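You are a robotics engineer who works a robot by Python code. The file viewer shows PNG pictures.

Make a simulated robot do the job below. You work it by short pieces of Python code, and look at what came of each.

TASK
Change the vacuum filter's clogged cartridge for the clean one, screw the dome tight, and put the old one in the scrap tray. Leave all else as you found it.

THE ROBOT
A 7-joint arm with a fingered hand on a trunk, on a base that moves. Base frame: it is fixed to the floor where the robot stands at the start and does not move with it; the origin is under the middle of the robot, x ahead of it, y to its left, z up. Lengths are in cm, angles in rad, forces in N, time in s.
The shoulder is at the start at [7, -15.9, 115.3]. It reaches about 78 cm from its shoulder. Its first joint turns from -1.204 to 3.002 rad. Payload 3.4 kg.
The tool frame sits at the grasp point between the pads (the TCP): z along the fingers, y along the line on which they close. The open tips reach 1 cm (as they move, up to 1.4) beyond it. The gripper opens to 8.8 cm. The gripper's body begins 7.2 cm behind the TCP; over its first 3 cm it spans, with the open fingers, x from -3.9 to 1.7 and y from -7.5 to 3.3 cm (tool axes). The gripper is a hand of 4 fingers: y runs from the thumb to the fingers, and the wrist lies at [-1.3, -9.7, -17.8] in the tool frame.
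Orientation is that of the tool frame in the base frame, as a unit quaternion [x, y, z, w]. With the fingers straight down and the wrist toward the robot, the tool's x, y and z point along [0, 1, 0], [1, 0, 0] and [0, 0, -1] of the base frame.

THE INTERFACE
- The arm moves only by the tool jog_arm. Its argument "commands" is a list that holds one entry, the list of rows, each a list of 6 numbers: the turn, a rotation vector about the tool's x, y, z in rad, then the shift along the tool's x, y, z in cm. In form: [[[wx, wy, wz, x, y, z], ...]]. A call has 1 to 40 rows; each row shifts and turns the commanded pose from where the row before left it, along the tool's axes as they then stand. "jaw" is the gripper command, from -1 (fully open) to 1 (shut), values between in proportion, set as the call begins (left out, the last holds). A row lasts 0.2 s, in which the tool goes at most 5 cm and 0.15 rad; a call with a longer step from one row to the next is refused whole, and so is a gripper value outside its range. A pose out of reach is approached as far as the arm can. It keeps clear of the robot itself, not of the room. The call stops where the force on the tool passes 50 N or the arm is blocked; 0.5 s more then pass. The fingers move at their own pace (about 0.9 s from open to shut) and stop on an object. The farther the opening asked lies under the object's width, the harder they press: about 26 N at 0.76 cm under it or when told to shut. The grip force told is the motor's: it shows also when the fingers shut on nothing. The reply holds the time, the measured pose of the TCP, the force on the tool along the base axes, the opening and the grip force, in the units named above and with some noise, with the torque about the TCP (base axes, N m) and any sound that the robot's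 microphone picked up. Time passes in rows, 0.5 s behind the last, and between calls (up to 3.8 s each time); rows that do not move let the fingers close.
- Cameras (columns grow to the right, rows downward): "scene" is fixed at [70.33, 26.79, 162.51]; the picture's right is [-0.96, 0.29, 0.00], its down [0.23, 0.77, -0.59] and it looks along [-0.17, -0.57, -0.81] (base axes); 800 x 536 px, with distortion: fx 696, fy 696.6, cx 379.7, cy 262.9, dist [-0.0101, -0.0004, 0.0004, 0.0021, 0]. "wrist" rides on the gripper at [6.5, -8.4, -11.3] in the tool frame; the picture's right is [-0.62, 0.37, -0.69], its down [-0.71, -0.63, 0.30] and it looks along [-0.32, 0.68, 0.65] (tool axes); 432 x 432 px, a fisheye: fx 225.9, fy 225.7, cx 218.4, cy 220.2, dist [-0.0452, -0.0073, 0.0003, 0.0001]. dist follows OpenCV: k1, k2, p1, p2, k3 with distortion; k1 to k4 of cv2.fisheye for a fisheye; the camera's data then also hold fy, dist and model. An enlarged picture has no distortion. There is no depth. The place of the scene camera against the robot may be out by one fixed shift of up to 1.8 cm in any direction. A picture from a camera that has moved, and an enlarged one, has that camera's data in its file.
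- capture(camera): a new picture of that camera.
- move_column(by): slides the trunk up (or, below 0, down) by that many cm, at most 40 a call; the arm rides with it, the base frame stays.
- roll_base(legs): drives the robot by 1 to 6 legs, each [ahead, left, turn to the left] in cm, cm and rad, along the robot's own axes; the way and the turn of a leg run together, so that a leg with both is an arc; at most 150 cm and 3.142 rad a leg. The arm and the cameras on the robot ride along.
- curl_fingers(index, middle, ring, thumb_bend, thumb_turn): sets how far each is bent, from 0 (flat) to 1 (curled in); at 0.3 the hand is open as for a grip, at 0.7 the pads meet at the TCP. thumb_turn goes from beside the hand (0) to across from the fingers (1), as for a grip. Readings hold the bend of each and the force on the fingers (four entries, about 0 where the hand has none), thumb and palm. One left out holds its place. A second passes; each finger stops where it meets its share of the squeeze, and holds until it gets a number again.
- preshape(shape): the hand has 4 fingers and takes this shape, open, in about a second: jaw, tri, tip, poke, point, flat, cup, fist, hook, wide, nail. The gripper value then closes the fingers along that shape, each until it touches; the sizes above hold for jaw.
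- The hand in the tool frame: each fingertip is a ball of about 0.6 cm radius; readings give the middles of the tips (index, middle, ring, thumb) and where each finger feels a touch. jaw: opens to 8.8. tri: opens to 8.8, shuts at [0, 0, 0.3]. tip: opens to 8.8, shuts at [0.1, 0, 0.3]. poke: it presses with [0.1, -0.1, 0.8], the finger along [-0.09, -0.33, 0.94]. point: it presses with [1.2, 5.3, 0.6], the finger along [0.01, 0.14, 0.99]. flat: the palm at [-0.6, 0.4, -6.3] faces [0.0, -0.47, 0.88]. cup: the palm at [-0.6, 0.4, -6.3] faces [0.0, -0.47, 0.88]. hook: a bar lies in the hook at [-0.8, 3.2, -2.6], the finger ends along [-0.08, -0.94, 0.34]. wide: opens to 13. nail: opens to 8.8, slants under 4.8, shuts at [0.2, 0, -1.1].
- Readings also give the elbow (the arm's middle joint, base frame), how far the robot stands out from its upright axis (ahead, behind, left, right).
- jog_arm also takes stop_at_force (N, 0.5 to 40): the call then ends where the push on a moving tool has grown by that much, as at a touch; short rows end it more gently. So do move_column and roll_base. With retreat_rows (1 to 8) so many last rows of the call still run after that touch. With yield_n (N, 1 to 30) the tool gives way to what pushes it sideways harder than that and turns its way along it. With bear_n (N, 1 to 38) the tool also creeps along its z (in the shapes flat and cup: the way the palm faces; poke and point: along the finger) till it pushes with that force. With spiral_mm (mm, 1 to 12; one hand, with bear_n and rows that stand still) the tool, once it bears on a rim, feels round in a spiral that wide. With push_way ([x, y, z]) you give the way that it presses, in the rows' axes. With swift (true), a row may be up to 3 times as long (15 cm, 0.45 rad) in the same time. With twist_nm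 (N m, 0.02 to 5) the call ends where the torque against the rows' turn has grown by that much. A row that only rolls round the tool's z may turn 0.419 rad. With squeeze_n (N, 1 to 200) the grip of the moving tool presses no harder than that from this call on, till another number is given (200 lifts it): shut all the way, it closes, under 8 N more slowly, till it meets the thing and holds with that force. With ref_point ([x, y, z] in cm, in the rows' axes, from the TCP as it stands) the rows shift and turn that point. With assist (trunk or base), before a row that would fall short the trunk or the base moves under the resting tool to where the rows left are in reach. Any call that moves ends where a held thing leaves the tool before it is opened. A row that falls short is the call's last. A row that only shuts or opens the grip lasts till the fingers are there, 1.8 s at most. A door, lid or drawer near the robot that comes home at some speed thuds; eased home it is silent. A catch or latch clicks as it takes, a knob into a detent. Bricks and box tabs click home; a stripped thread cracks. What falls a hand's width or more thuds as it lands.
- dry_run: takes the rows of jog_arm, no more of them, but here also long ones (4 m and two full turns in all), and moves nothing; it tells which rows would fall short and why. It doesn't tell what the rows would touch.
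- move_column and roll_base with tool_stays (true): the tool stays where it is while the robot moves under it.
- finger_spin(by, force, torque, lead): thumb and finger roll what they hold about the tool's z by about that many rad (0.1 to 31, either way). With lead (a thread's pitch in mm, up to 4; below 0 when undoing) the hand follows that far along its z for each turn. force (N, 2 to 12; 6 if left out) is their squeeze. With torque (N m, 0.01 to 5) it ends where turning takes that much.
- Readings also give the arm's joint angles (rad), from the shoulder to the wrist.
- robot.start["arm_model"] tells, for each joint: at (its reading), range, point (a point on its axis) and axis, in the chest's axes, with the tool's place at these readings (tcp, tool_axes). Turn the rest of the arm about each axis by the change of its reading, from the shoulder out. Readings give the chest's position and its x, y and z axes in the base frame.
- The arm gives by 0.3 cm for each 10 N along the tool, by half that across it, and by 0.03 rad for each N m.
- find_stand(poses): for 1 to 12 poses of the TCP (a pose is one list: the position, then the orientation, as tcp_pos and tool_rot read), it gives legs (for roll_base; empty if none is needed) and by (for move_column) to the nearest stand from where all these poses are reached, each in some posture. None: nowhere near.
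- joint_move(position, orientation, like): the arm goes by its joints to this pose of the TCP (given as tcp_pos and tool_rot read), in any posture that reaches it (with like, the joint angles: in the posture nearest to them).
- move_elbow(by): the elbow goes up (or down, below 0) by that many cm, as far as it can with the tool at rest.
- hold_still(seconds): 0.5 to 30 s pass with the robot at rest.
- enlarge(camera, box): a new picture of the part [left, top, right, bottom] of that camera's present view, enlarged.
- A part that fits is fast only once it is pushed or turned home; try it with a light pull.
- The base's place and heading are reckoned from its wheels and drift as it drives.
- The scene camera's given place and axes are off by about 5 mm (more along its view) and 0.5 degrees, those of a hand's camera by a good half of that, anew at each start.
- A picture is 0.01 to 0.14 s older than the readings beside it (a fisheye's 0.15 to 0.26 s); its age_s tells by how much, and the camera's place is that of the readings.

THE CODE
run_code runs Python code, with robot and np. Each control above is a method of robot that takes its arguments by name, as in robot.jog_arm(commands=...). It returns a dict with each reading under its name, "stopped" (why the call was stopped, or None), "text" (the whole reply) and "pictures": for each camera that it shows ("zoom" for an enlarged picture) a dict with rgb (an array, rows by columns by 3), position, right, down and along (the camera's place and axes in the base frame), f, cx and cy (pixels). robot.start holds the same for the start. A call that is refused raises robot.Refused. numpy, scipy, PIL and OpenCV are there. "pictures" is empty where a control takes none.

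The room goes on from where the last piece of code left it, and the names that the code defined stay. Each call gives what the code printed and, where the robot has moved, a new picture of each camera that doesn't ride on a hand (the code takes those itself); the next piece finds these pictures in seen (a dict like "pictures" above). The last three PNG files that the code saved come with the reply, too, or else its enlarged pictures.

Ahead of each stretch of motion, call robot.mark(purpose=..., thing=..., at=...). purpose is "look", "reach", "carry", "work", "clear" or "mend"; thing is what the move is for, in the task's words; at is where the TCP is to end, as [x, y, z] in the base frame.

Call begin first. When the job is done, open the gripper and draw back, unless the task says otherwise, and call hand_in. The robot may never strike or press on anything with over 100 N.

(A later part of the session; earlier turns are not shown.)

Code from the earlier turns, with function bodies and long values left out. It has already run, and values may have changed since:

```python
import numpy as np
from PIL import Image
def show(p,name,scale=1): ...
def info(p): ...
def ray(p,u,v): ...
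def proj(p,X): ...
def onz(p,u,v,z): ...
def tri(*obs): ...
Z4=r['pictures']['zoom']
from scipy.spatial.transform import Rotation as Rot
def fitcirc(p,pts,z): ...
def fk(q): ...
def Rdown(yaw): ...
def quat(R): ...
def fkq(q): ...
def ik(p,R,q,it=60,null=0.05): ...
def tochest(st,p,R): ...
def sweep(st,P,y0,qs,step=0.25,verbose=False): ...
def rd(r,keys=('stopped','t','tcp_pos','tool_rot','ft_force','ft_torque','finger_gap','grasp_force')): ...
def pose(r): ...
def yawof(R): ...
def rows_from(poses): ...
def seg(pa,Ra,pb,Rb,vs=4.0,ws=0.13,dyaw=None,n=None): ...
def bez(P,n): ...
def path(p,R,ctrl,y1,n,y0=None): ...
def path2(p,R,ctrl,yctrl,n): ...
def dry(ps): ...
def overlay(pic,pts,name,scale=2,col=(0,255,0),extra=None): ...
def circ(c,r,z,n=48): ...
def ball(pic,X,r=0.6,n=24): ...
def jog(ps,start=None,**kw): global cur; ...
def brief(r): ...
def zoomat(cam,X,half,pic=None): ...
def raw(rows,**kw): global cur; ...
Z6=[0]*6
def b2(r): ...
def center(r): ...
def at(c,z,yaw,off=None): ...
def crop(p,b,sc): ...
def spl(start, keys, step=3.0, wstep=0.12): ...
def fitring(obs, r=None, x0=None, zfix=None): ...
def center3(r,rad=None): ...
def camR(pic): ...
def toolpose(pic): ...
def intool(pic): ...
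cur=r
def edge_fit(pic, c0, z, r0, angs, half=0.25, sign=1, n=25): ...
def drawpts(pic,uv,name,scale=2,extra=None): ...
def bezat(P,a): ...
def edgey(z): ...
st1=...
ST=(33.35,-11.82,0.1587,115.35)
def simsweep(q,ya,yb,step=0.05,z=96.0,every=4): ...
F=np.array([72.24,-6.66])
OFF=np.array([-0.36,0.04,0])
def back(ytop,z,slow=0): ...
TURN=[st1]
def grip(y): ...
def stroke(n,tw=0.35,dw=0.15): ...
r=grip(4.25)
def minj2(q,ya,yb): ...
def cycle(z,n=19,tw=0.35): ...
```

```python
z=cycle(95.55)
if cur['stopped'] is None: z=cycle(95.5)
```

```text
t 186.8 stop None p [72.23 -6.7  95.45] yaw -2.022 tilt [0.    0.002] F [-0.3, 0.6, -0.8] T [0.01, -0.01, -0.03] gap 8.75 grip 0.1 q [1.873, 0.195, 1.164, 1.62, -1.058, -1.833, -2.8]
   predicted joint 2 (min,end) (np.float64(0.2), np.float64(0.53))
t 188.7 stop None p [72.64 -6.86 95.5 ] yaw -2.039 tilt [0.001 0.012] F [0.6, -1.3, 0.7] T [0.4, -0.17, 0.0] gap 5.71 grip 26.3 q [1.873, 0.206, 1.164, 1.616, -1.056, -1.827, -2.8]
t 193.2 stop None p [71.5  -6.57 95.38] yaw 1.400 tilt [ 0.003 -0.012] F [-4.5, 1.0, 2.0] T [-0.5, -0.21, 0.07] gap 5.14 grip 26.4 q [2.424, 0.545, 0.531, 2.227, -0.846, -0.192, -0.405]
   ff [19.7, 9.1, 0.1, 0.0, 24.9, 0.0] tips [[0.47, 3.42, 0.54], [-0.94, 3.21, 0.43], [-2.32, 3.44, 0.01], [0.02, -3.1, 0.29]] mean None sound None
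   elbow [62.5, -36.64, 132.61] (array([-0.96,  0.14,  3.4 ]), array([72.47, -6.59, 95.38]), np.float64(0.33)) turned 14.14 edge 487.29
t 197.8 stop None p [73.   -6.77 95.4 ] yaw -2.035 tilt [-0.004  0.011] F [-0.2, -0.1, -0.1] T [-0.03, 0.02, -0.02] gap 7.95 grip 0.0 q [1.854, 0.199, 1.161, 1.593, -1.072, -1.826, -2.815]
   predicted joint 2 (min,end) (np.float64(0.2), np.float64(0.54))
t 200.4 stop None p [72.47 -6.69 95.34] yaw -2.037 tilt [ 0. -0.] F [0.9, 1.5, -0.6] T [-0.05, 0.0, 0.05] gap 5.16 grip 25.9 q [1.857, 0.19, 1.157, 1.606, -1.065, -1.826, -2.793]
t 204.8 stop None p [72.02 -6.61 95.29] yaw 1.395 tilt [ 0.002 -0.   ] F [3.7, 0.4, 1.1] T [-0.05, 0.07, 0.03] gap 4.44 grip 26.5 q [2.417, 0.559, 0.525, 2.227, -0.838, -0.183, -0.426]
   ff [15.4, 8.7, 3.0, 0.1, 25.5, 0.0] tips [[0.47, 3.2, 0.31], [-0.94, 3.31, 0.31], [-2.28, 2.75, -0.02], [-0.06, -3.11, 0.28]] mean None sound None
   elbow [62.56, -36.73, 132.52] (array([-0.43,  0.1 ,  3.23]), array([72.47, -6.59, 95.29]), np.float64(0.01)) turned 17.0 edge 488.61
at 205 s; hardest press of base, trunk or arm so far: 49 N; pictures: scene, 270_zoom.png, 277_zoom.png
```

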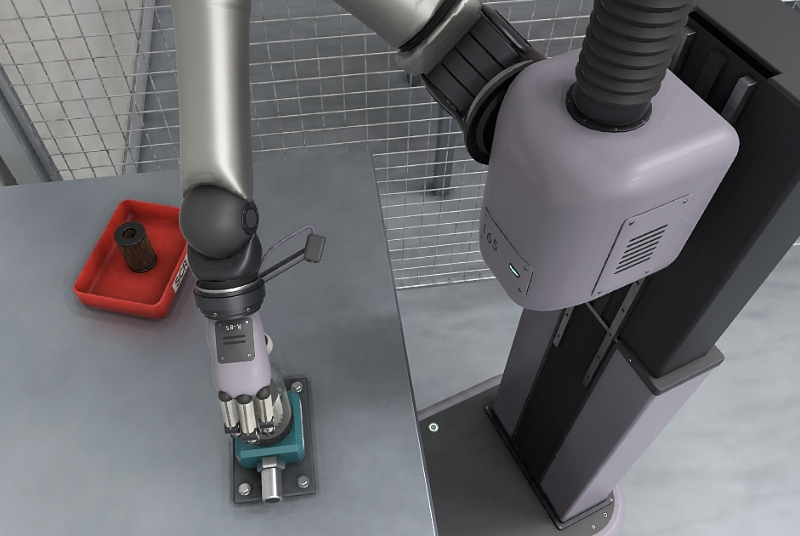

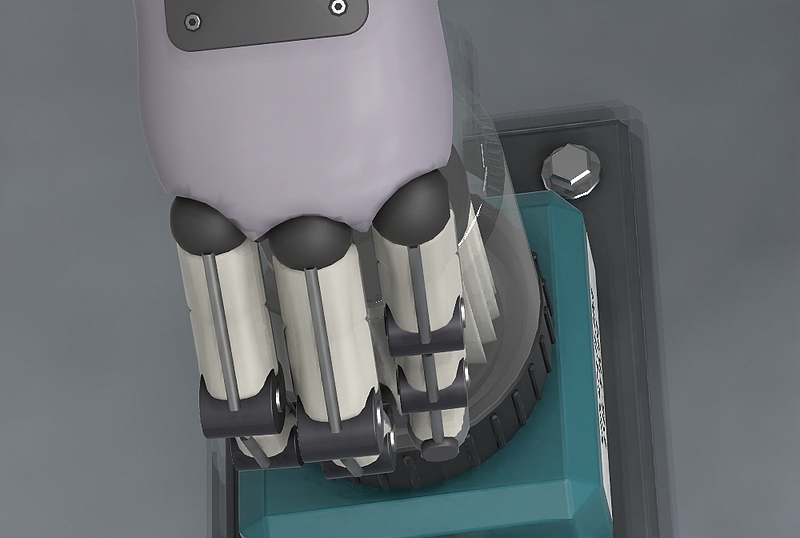

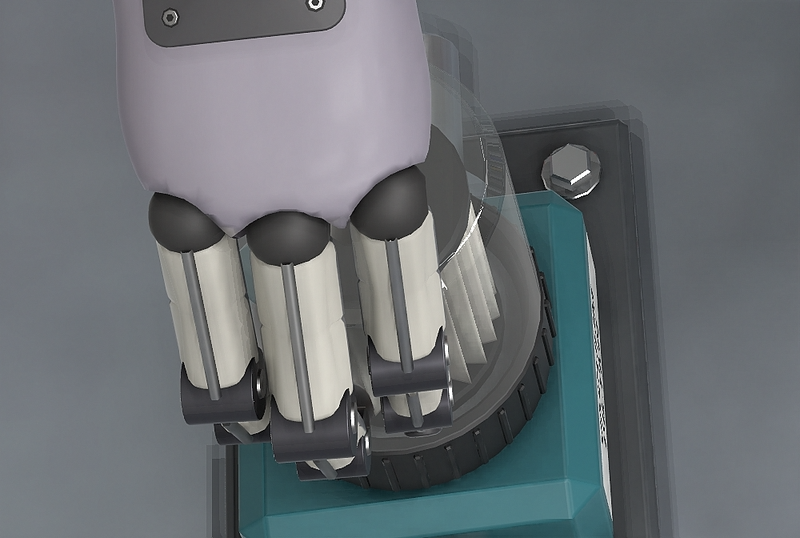

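```python
m=minj2(cur['joint angles'],1.4,4.25);assert m[0]>-0.1
r=back(4.25,95.65);brief(r)
m=minj2(r['joint angles'],4.25,1.5);print(m);assert m[0]>-0.1
r=grip(4.25);b2(r)
ya=yawof(pose(cur)[1])%(2*np.pi)
rows=[[0,0,a,0,0,a*0.25/6.283] for a in [0.15]*8+[0.1]*2+[0.05]*20]
r=raw(rows,ref_point=OFF.tolist(),twist_nm=0.35);TURN.append(ya-yawof(pose(cur)[1])%(2*np.pi))
b2(r);print(r['text']);print(sum(TURN))
Z22=robot.enlarge(camera='scene',box=[215,355,315,455])['pictures']['zoom'];print(edgey(Z22))
def cmp(zs,name):
    b=(300,380,580,520)
    im=np.vstack([crop(z,b,3) for z in zs]);im=np.clip(im.astype(float)*1.8,0,255).astype(np.uint8)
    Image.fromarray(im).save(name)
cmp([Z4,Z22],'a.png')
```

```text
t 208.8 stop None p [72.33 -6.91 95.44] yaw -2.029 tilt [-0.006  0.001] F [0.0, -0.3, 0.5] T [0.0, -0.03, 0.02] gap 8.18 grip 0.1 q [1.861, 0.201, 1.171, 1.614, -1.063, -1.841, -2.796]
(np.float64(0.2), np.float64(0.67))
t 211.3 stop None p [72.66 -6.8  95.67] yaw -2.035 tilt [ 0.002 -0.   ] F [2.4, 1.8, 0.4] T [0.02, 0.04, 0.02] gap 4.83 grip 26.3 q [1.862, 0.195, 1.169, 1.609, -1.066, -1.841, -2.793]
   ff [11.9, 6.4, 0.5, 0.1, 21.3, 0.1] tips [[0.47, 3.19, 0.28], [-1.03, 3.36, 0.28], [-2.31, 2.85, -0.01], [-0.06, -2.93, 0.2]] mean [0.37, 0.54, -0.02] sound None
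t 217.0 stop stopped in row 22: the torque grew by the amount asked; the commanded pose is now the measured one p [71.99 -6.93 95.44] yaw 2.333 tilt [-0.003 -0.003] F [0.6, -1.2, 0.1] T [-0.07, -0.02, 0.32] gap 4.26 grip 25.6 q [1.936, 0.672, 1.056, 1.845, -0.682, -1.031, -1.412]
   ff [15.3, 7.1, 2.9, 0.1, 24.3, 0.1] tips [[0.46, 2.93, 0.28], [-0.95, 3.18, 0.33], [-2.31, 2.55, -0.01], [0.07, -3.09, 0.2]] mean None sound None
t: 217.0
tcp_pos: [71.99, -6.93, 95.44]
tool_rot: [-0.372, 0.928, -0.001, -0.002]
ft_force: [0.6, -1.2, 0.1]
ft_torque: [-0.07, -0.02, 0.32]
finger_gap: 4.26
grasp_force: 25.6
shape: jaw
bend: [0.48, 0.47, 0.52, 0.55, 0.99]
finger forces: [15.3, 7.1, 2.9, 0.1, 24.3, 0.1]
fingertips: [[0.46, 2.93, 0.28], [-0.95, 3.18, 0.33], [-2.31, 2.55, -0.01], [0.07, -3.09, 0.2]]
touch: [[0.37, 2.77, 0.33], [-0.9, 2.82, 0.33], [-2.14, 2.21, -0.01], [-0.06, -2.81, 0.2]]
joint angles: [1.936, 0.672, 1.056, 1.845, -0.682, -1.031, -1.412]
elbow: [67.18, -38.36, 122.46]
joints allow a turn about the tool's z of: [1.745, -2.269]
trunk travel left (down, up): [-77.8, 6.2]
robot x, y, heading: [33.23, -11.81, 0.164]
stands out: [51.3, 24.4, 24.9, 38.8]
chest position: [33.4, -11.83, 115.4]
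chest axes: [[0.9874, 0.1582, -0.0011], [-0.1582, 0.9874, 0.0013], [0.0013, -0.0011, 1.0]]
hardest press of base, trunk or arm so far: 49 N
stops so far: 1
stopped in row 22: the torque grew by the amount asked; the commanded pose is now the measured one
18.91145105045217
489.36
at 217 s; hardest press of base, trunk or arm so far: 49 N; pictures: scene, a.png
```

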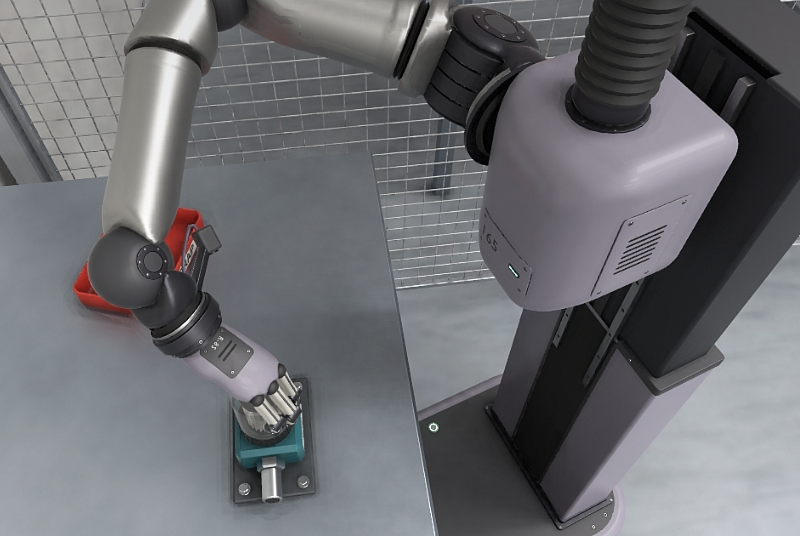

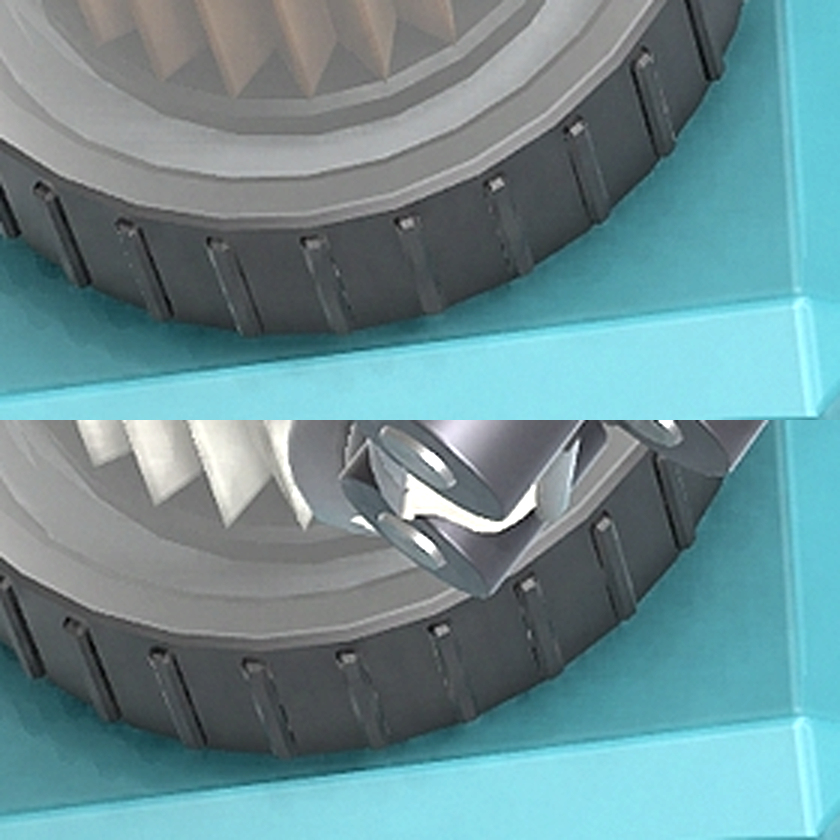

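```python
ya=yawof(pose(cur)[1])%(2*np.pi)
r=raw([[0,0,0.025,0,0,0.001]]*16,ref_point=OFF.tolist(),twist_nm=0.32);TURN.append(ya-yawof(pose(cur)[1])%(2*np.pi))
b2(r);print(TURN[-1],sum(TURN),[l for l in r['text'].split('\n') if 'sound' in l or 'heard' in l])
Z23=robot.enlarge(camera='scene',box=[215,355,315,455])['pictures']['zoom'];print(edgey(Z23))
cmp([Z4,Z22,Z23],'a.png')
```

```text
t 219.3 stop stopped in row 8: the torque grew by the amount asked; the commanded pose is now the measured one p [71.83 -6.9  95.48] yaw 2.201 tilt [-0.005 -0.004] F [2.5, -1.6, -0.8] T [-0.06, 0.0, 0.66] gap 4.2 grip 26.1 q [1.972, 0.705, 1.018, 1.902, -0.695, -0.932, -1.297]
   ff [16.1, 8.0, 2.9, 0.0, 26.2, 0.0] tips [[0.65, 2.99, 0.37], [-0.95, 3.18, 0.33], [-2.24, 2.72, -0.09], [-0.16, -3.18, 0.26]] mean None sound None
0.13227655509436875 19.043727605546536 []
490.1
at 219 s; hardest press of base, trunk or arm so far: 49 N; pictures: scene, a.png
```

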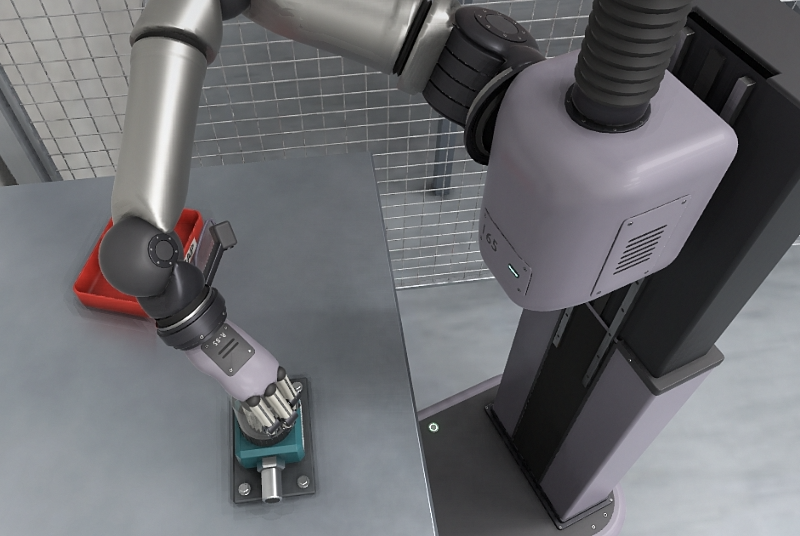

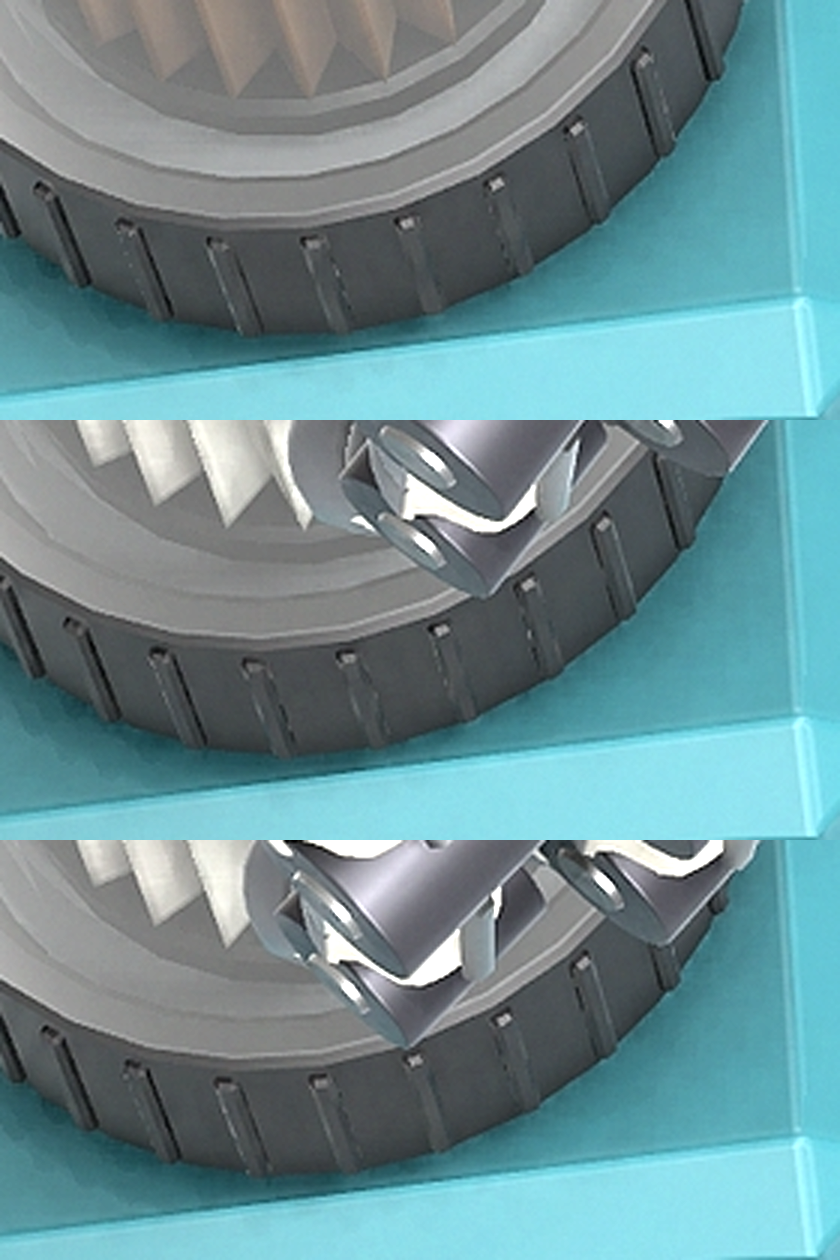

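```python
ya=yawof(pose(cur)[1])%(2*np.pi)
r=raw([[0,0,0.015,0,0,0.0005]]*10,ref_point=OFF.tolist(),twist_nm=0.17);TURN.append(ya-yawof(pose(cur)[1])%(2*np.pi))
b2(r);print(TURN[-1],sum(TURN));print(r['text'])
Z24=robot.enlarge(camera='scene',box=[215,355,315,455])['pictures']['zoom'];print(edgey(Z24))
cmp([Z4,Z23,Z24],'a.png')
```

```text
t 220.4 stop stopped in row 4: the torque grew by the amount asked; the commanded pose is now the measured one p [71.84 -6.87 95.48] yaw 2.199 tilt [-0.005 -0.004] F [3.9, -1.6, 0.2] T [-0.06, -0.02, 0.79] gap 4.2 grip 26.1 q [1.974, 0.703, 1.016, 1.902, -0.695, -0.93, -1.295]
   ff [16.1, 7.3, 2.7, 0.0, 25.7, 0.0] tips [[0.65, 2.99, 0.37], [-0.95, 3.18, 0.33], [-2.24, 2.72, -0.09], [-0.15, -3.21, 0.13]] mean None sound None
0.0019016171156671646 19.045629222662203
t: 220.4
tcp_pos: [71.84, -6.87, 95.48]
tool_rot: [-0.309, 0.951, -0.001, -0.003]
ft_force: [3.9, -1.6, 0.2]
ft_torque: [-0.06, -0.02, 0.79]
finger_gap: 4.2
grasp_force: 26.1
shape: jaw
bend: [0.49, 0.47, 0.52, 0.6, 1.0]
finger forces: [16.1, 7.3, 2.7, 0.0, 25.7, 0.0]
fingertips: [[0.65, 2.99, 0.37], [-0.95, 3.18, 0.33], [-2.24, 2.72, -0.09], [-0.15, -3.21, 0.13]]
touch: [[0.59, 2.7, 0.28], [-0.83, 2.77, 0.3], [-2.09, 2.33, 0.01], [-0.11, -2.9, 0.19]]
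joint angles: [1.974, 0.703, 1.016, 1.902, -0.695, -0.93, -1.295]
elbow: [66.93, -39.06, 123.16]
joints allow a turn about the tool's z of: [1.571, -2.443]
trunk travel left (down, up): [-77.8, 6.2]
robot x, y, heading: [33.23, -11.81, 0.164]
stands out: [50.1, 24.4, 24.9, 39.6]
chest position: [33.44, -11.86, 115.41]
chest axes: [[0.9874, 0.1581, -0.0014], [-0.158, 0.9874, 0.0016], [0.0017, -0.0013, 1.0]]
hardest press of base, trunk or arm so far: 49 N
stops so far: 1
stopped in row 4: the torque grew by the amount asked; the commanded pose is now the measured one
490.07
at 220 s; hardest press of base, trunk or arm so far: 49 N; pictures: scene, a.png
```

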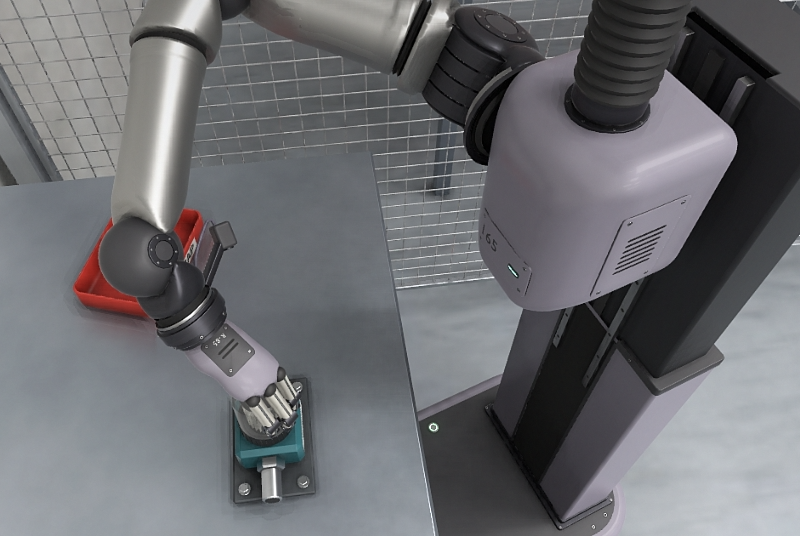

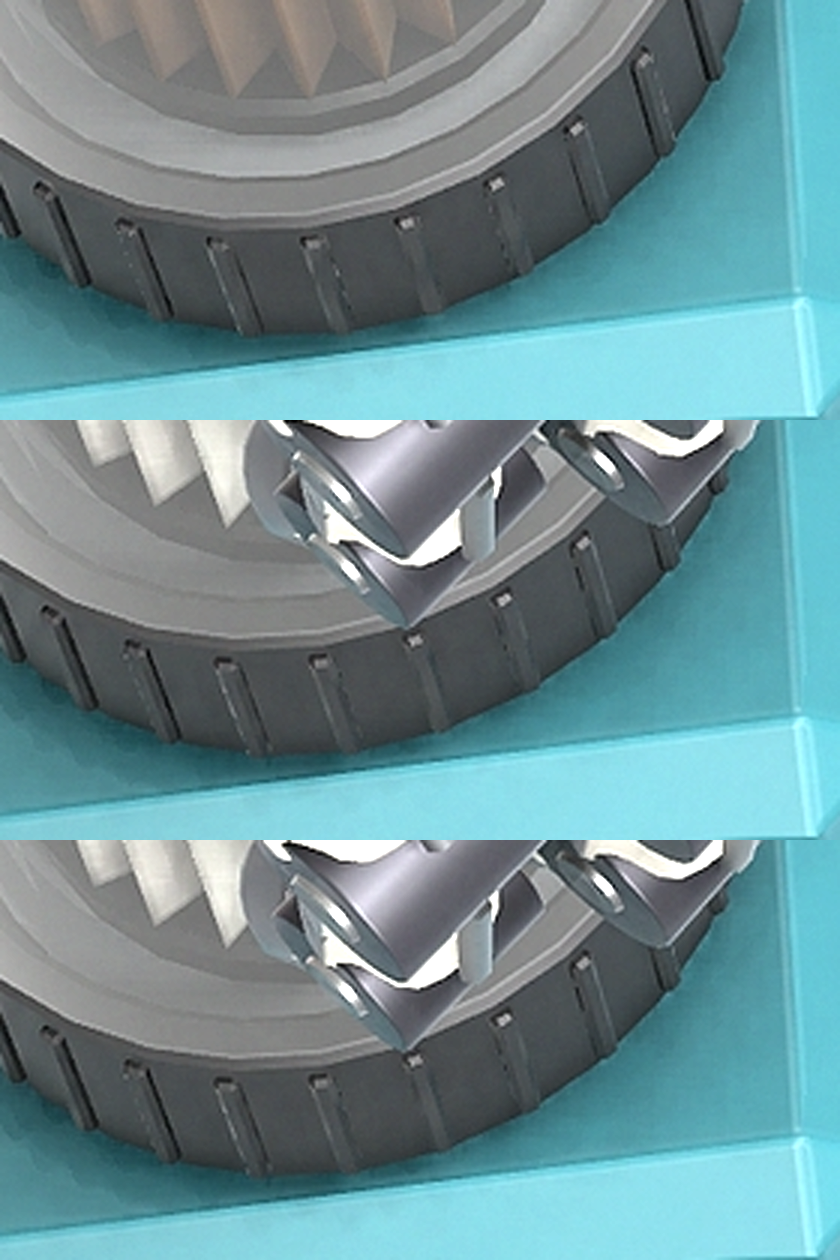

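```python
p,R=pose(cur);ya=yawof(R)
pts=[p,p+[0,0,1],p+[0,0,3],p+[0.1,-0.1,5.3],p+[0.6,-1.0,7.6],p+[1.6,-3,9.6],p+[3,-6,11.2],p+[4.3,-9,12.2],p+[5.2,-11.3,12.7],p+[5.5,-12.3,12.9]]
ps=[(x,R) for x in pts]
q=np.array(cur['joint angles'])
for x,_ in ps:
    q,e,jp=ik(*tochest(ST,x,R),q,10,null=0)
print(q.round(2),jp[3].round(0),dry([(p,R)]+ps))
assert q[1]>0.2
robot.mark(purpose='clear',thing='dome',at=[*pts[-1]])
r=jog(ps,jaw=-1);b2(r);print(r['text'])
Z25=robot.enlarge(camera='scene',box=[215,355,315,455])['pictures']['zoom'];print(edgey(Z25));show(Z25,'a.png',1.5)
W31=robot.capture(camera='wrist')['pictures']['wrist'];show(W31,'b.png',2)
Z26=robot.enlarge(camera='scene',box=[0,180,220,330])['pictures']['zoom'];show(Z26,'c.png',1)
```

```text
[ 2.19  0.96  1.08  1.66 -0.58 -1.49 -1.44] [ 23. -37.  10.] every row is in reach
t 228.4 stop None p [ 77.05 -19.22 108.58] yaw 2.176 tilt [-0.004 -0.001] F [-0.2, -0.3, -0.1] T [0.0, 0.0, 0.01] gap 8.18 grip 0.1 q [2.208, 0.969, 1.075, 1.691, -0.586, -1.47, -1.41]
   ff [0.0, 0.0, 0.0, 0.1, 0.0, 0.0] tips [[0.42, 4.92, 0.23], [-1.06, 4.99, 0.26], [-2.31, 4.93, 0.05], [0.1, -5.08, 0.1]] mean None sound None
t: 228.4
tcp_pos: [77.05, -19.22, 108.58]
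tool_rot: [-0.298, 0.955, 0.0, -0.002]
ft_force: [-0.2, -0.3, -0.1]
ft_torque: [0.0, 0.0, 0.01]
finger_gap: 8.18
grasp_force: 0.1
shape: jaw
bend: [0.3, 0.3, 0.3, 0.35, 0.97]
finger forces: [0.0, 0.0, 0.0, 0.1, 0.0, 0.0]
fingertips: [[0.42, 4.92, 0.23], [-1.06, 4.99, 0.26], [-2.31, 4.93, 0.05], [0.1, -5.08, 0.1]]
joint angles: [2.208, 0.969, 1.075, 1.691, -0.586, -1.47, -1.41]
elbow: [60.98, -45.32, 125.22]
joints allow a turn about the tool's z of: [5.236, -1.745]
trunk travel left (down, up): [-77.8, 6.2]
robot x, y, heading: [33.23, -11.82, 0.164]
stands out: [52.9, 24.4, 24.9, 45.0]
chest position: [33.44, -11.9, 115.57]
chest axes: [[0.9874, 0.158, -0.0006], [-0.158, 0.9874, 0.0013], [0.0008, -0.0012, 1.0]]
hardest press of base, trunk or arm so far: 49 N
stops so far: 1
490.06
at 231 s; hardest press of base, trunk or arm so far: 49 N; pictures: scene, a.png, b.png, c.png
```

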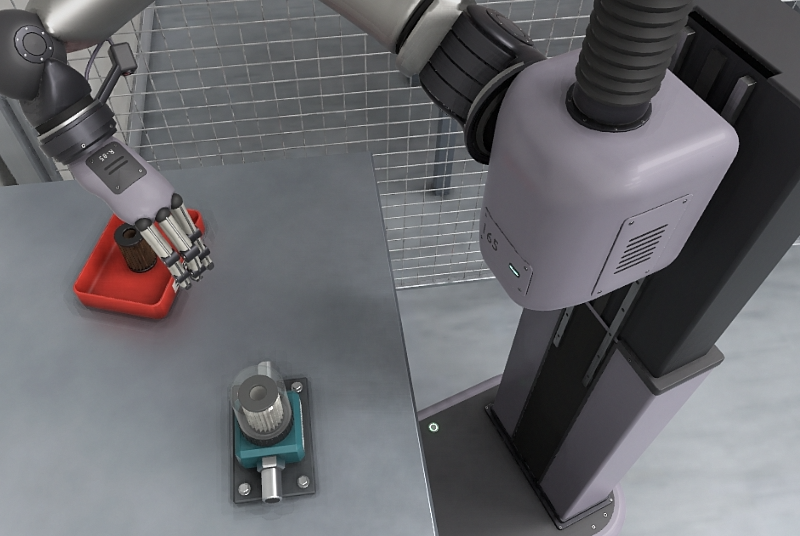

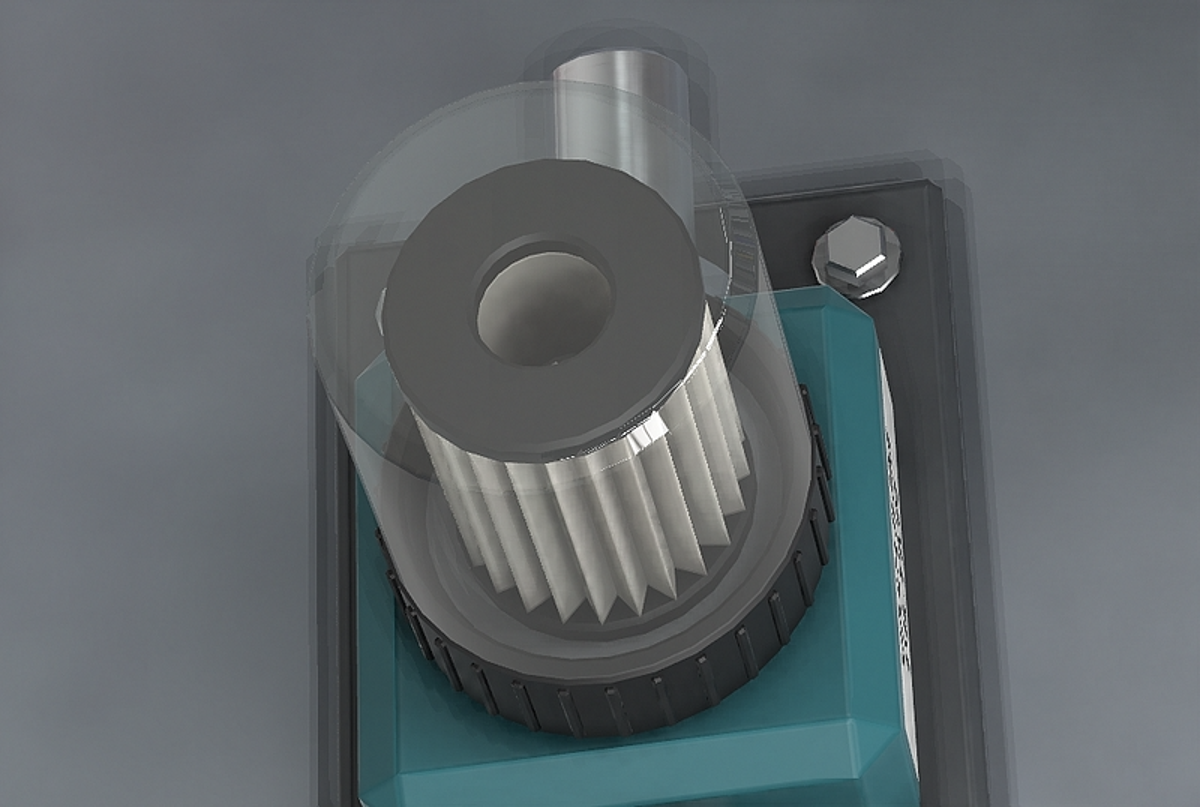

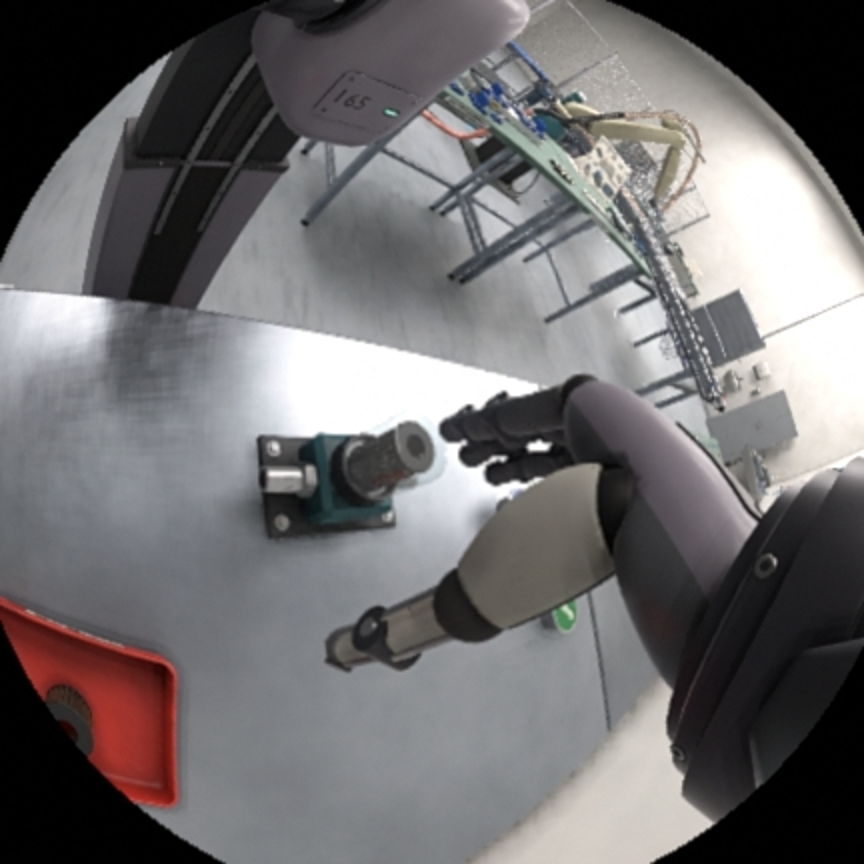

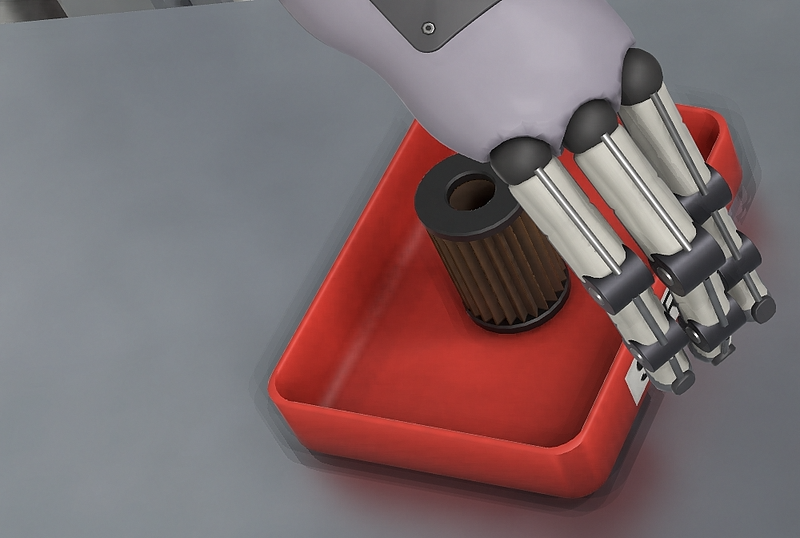

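Request:
hand_in()

```text
Handed in.
```

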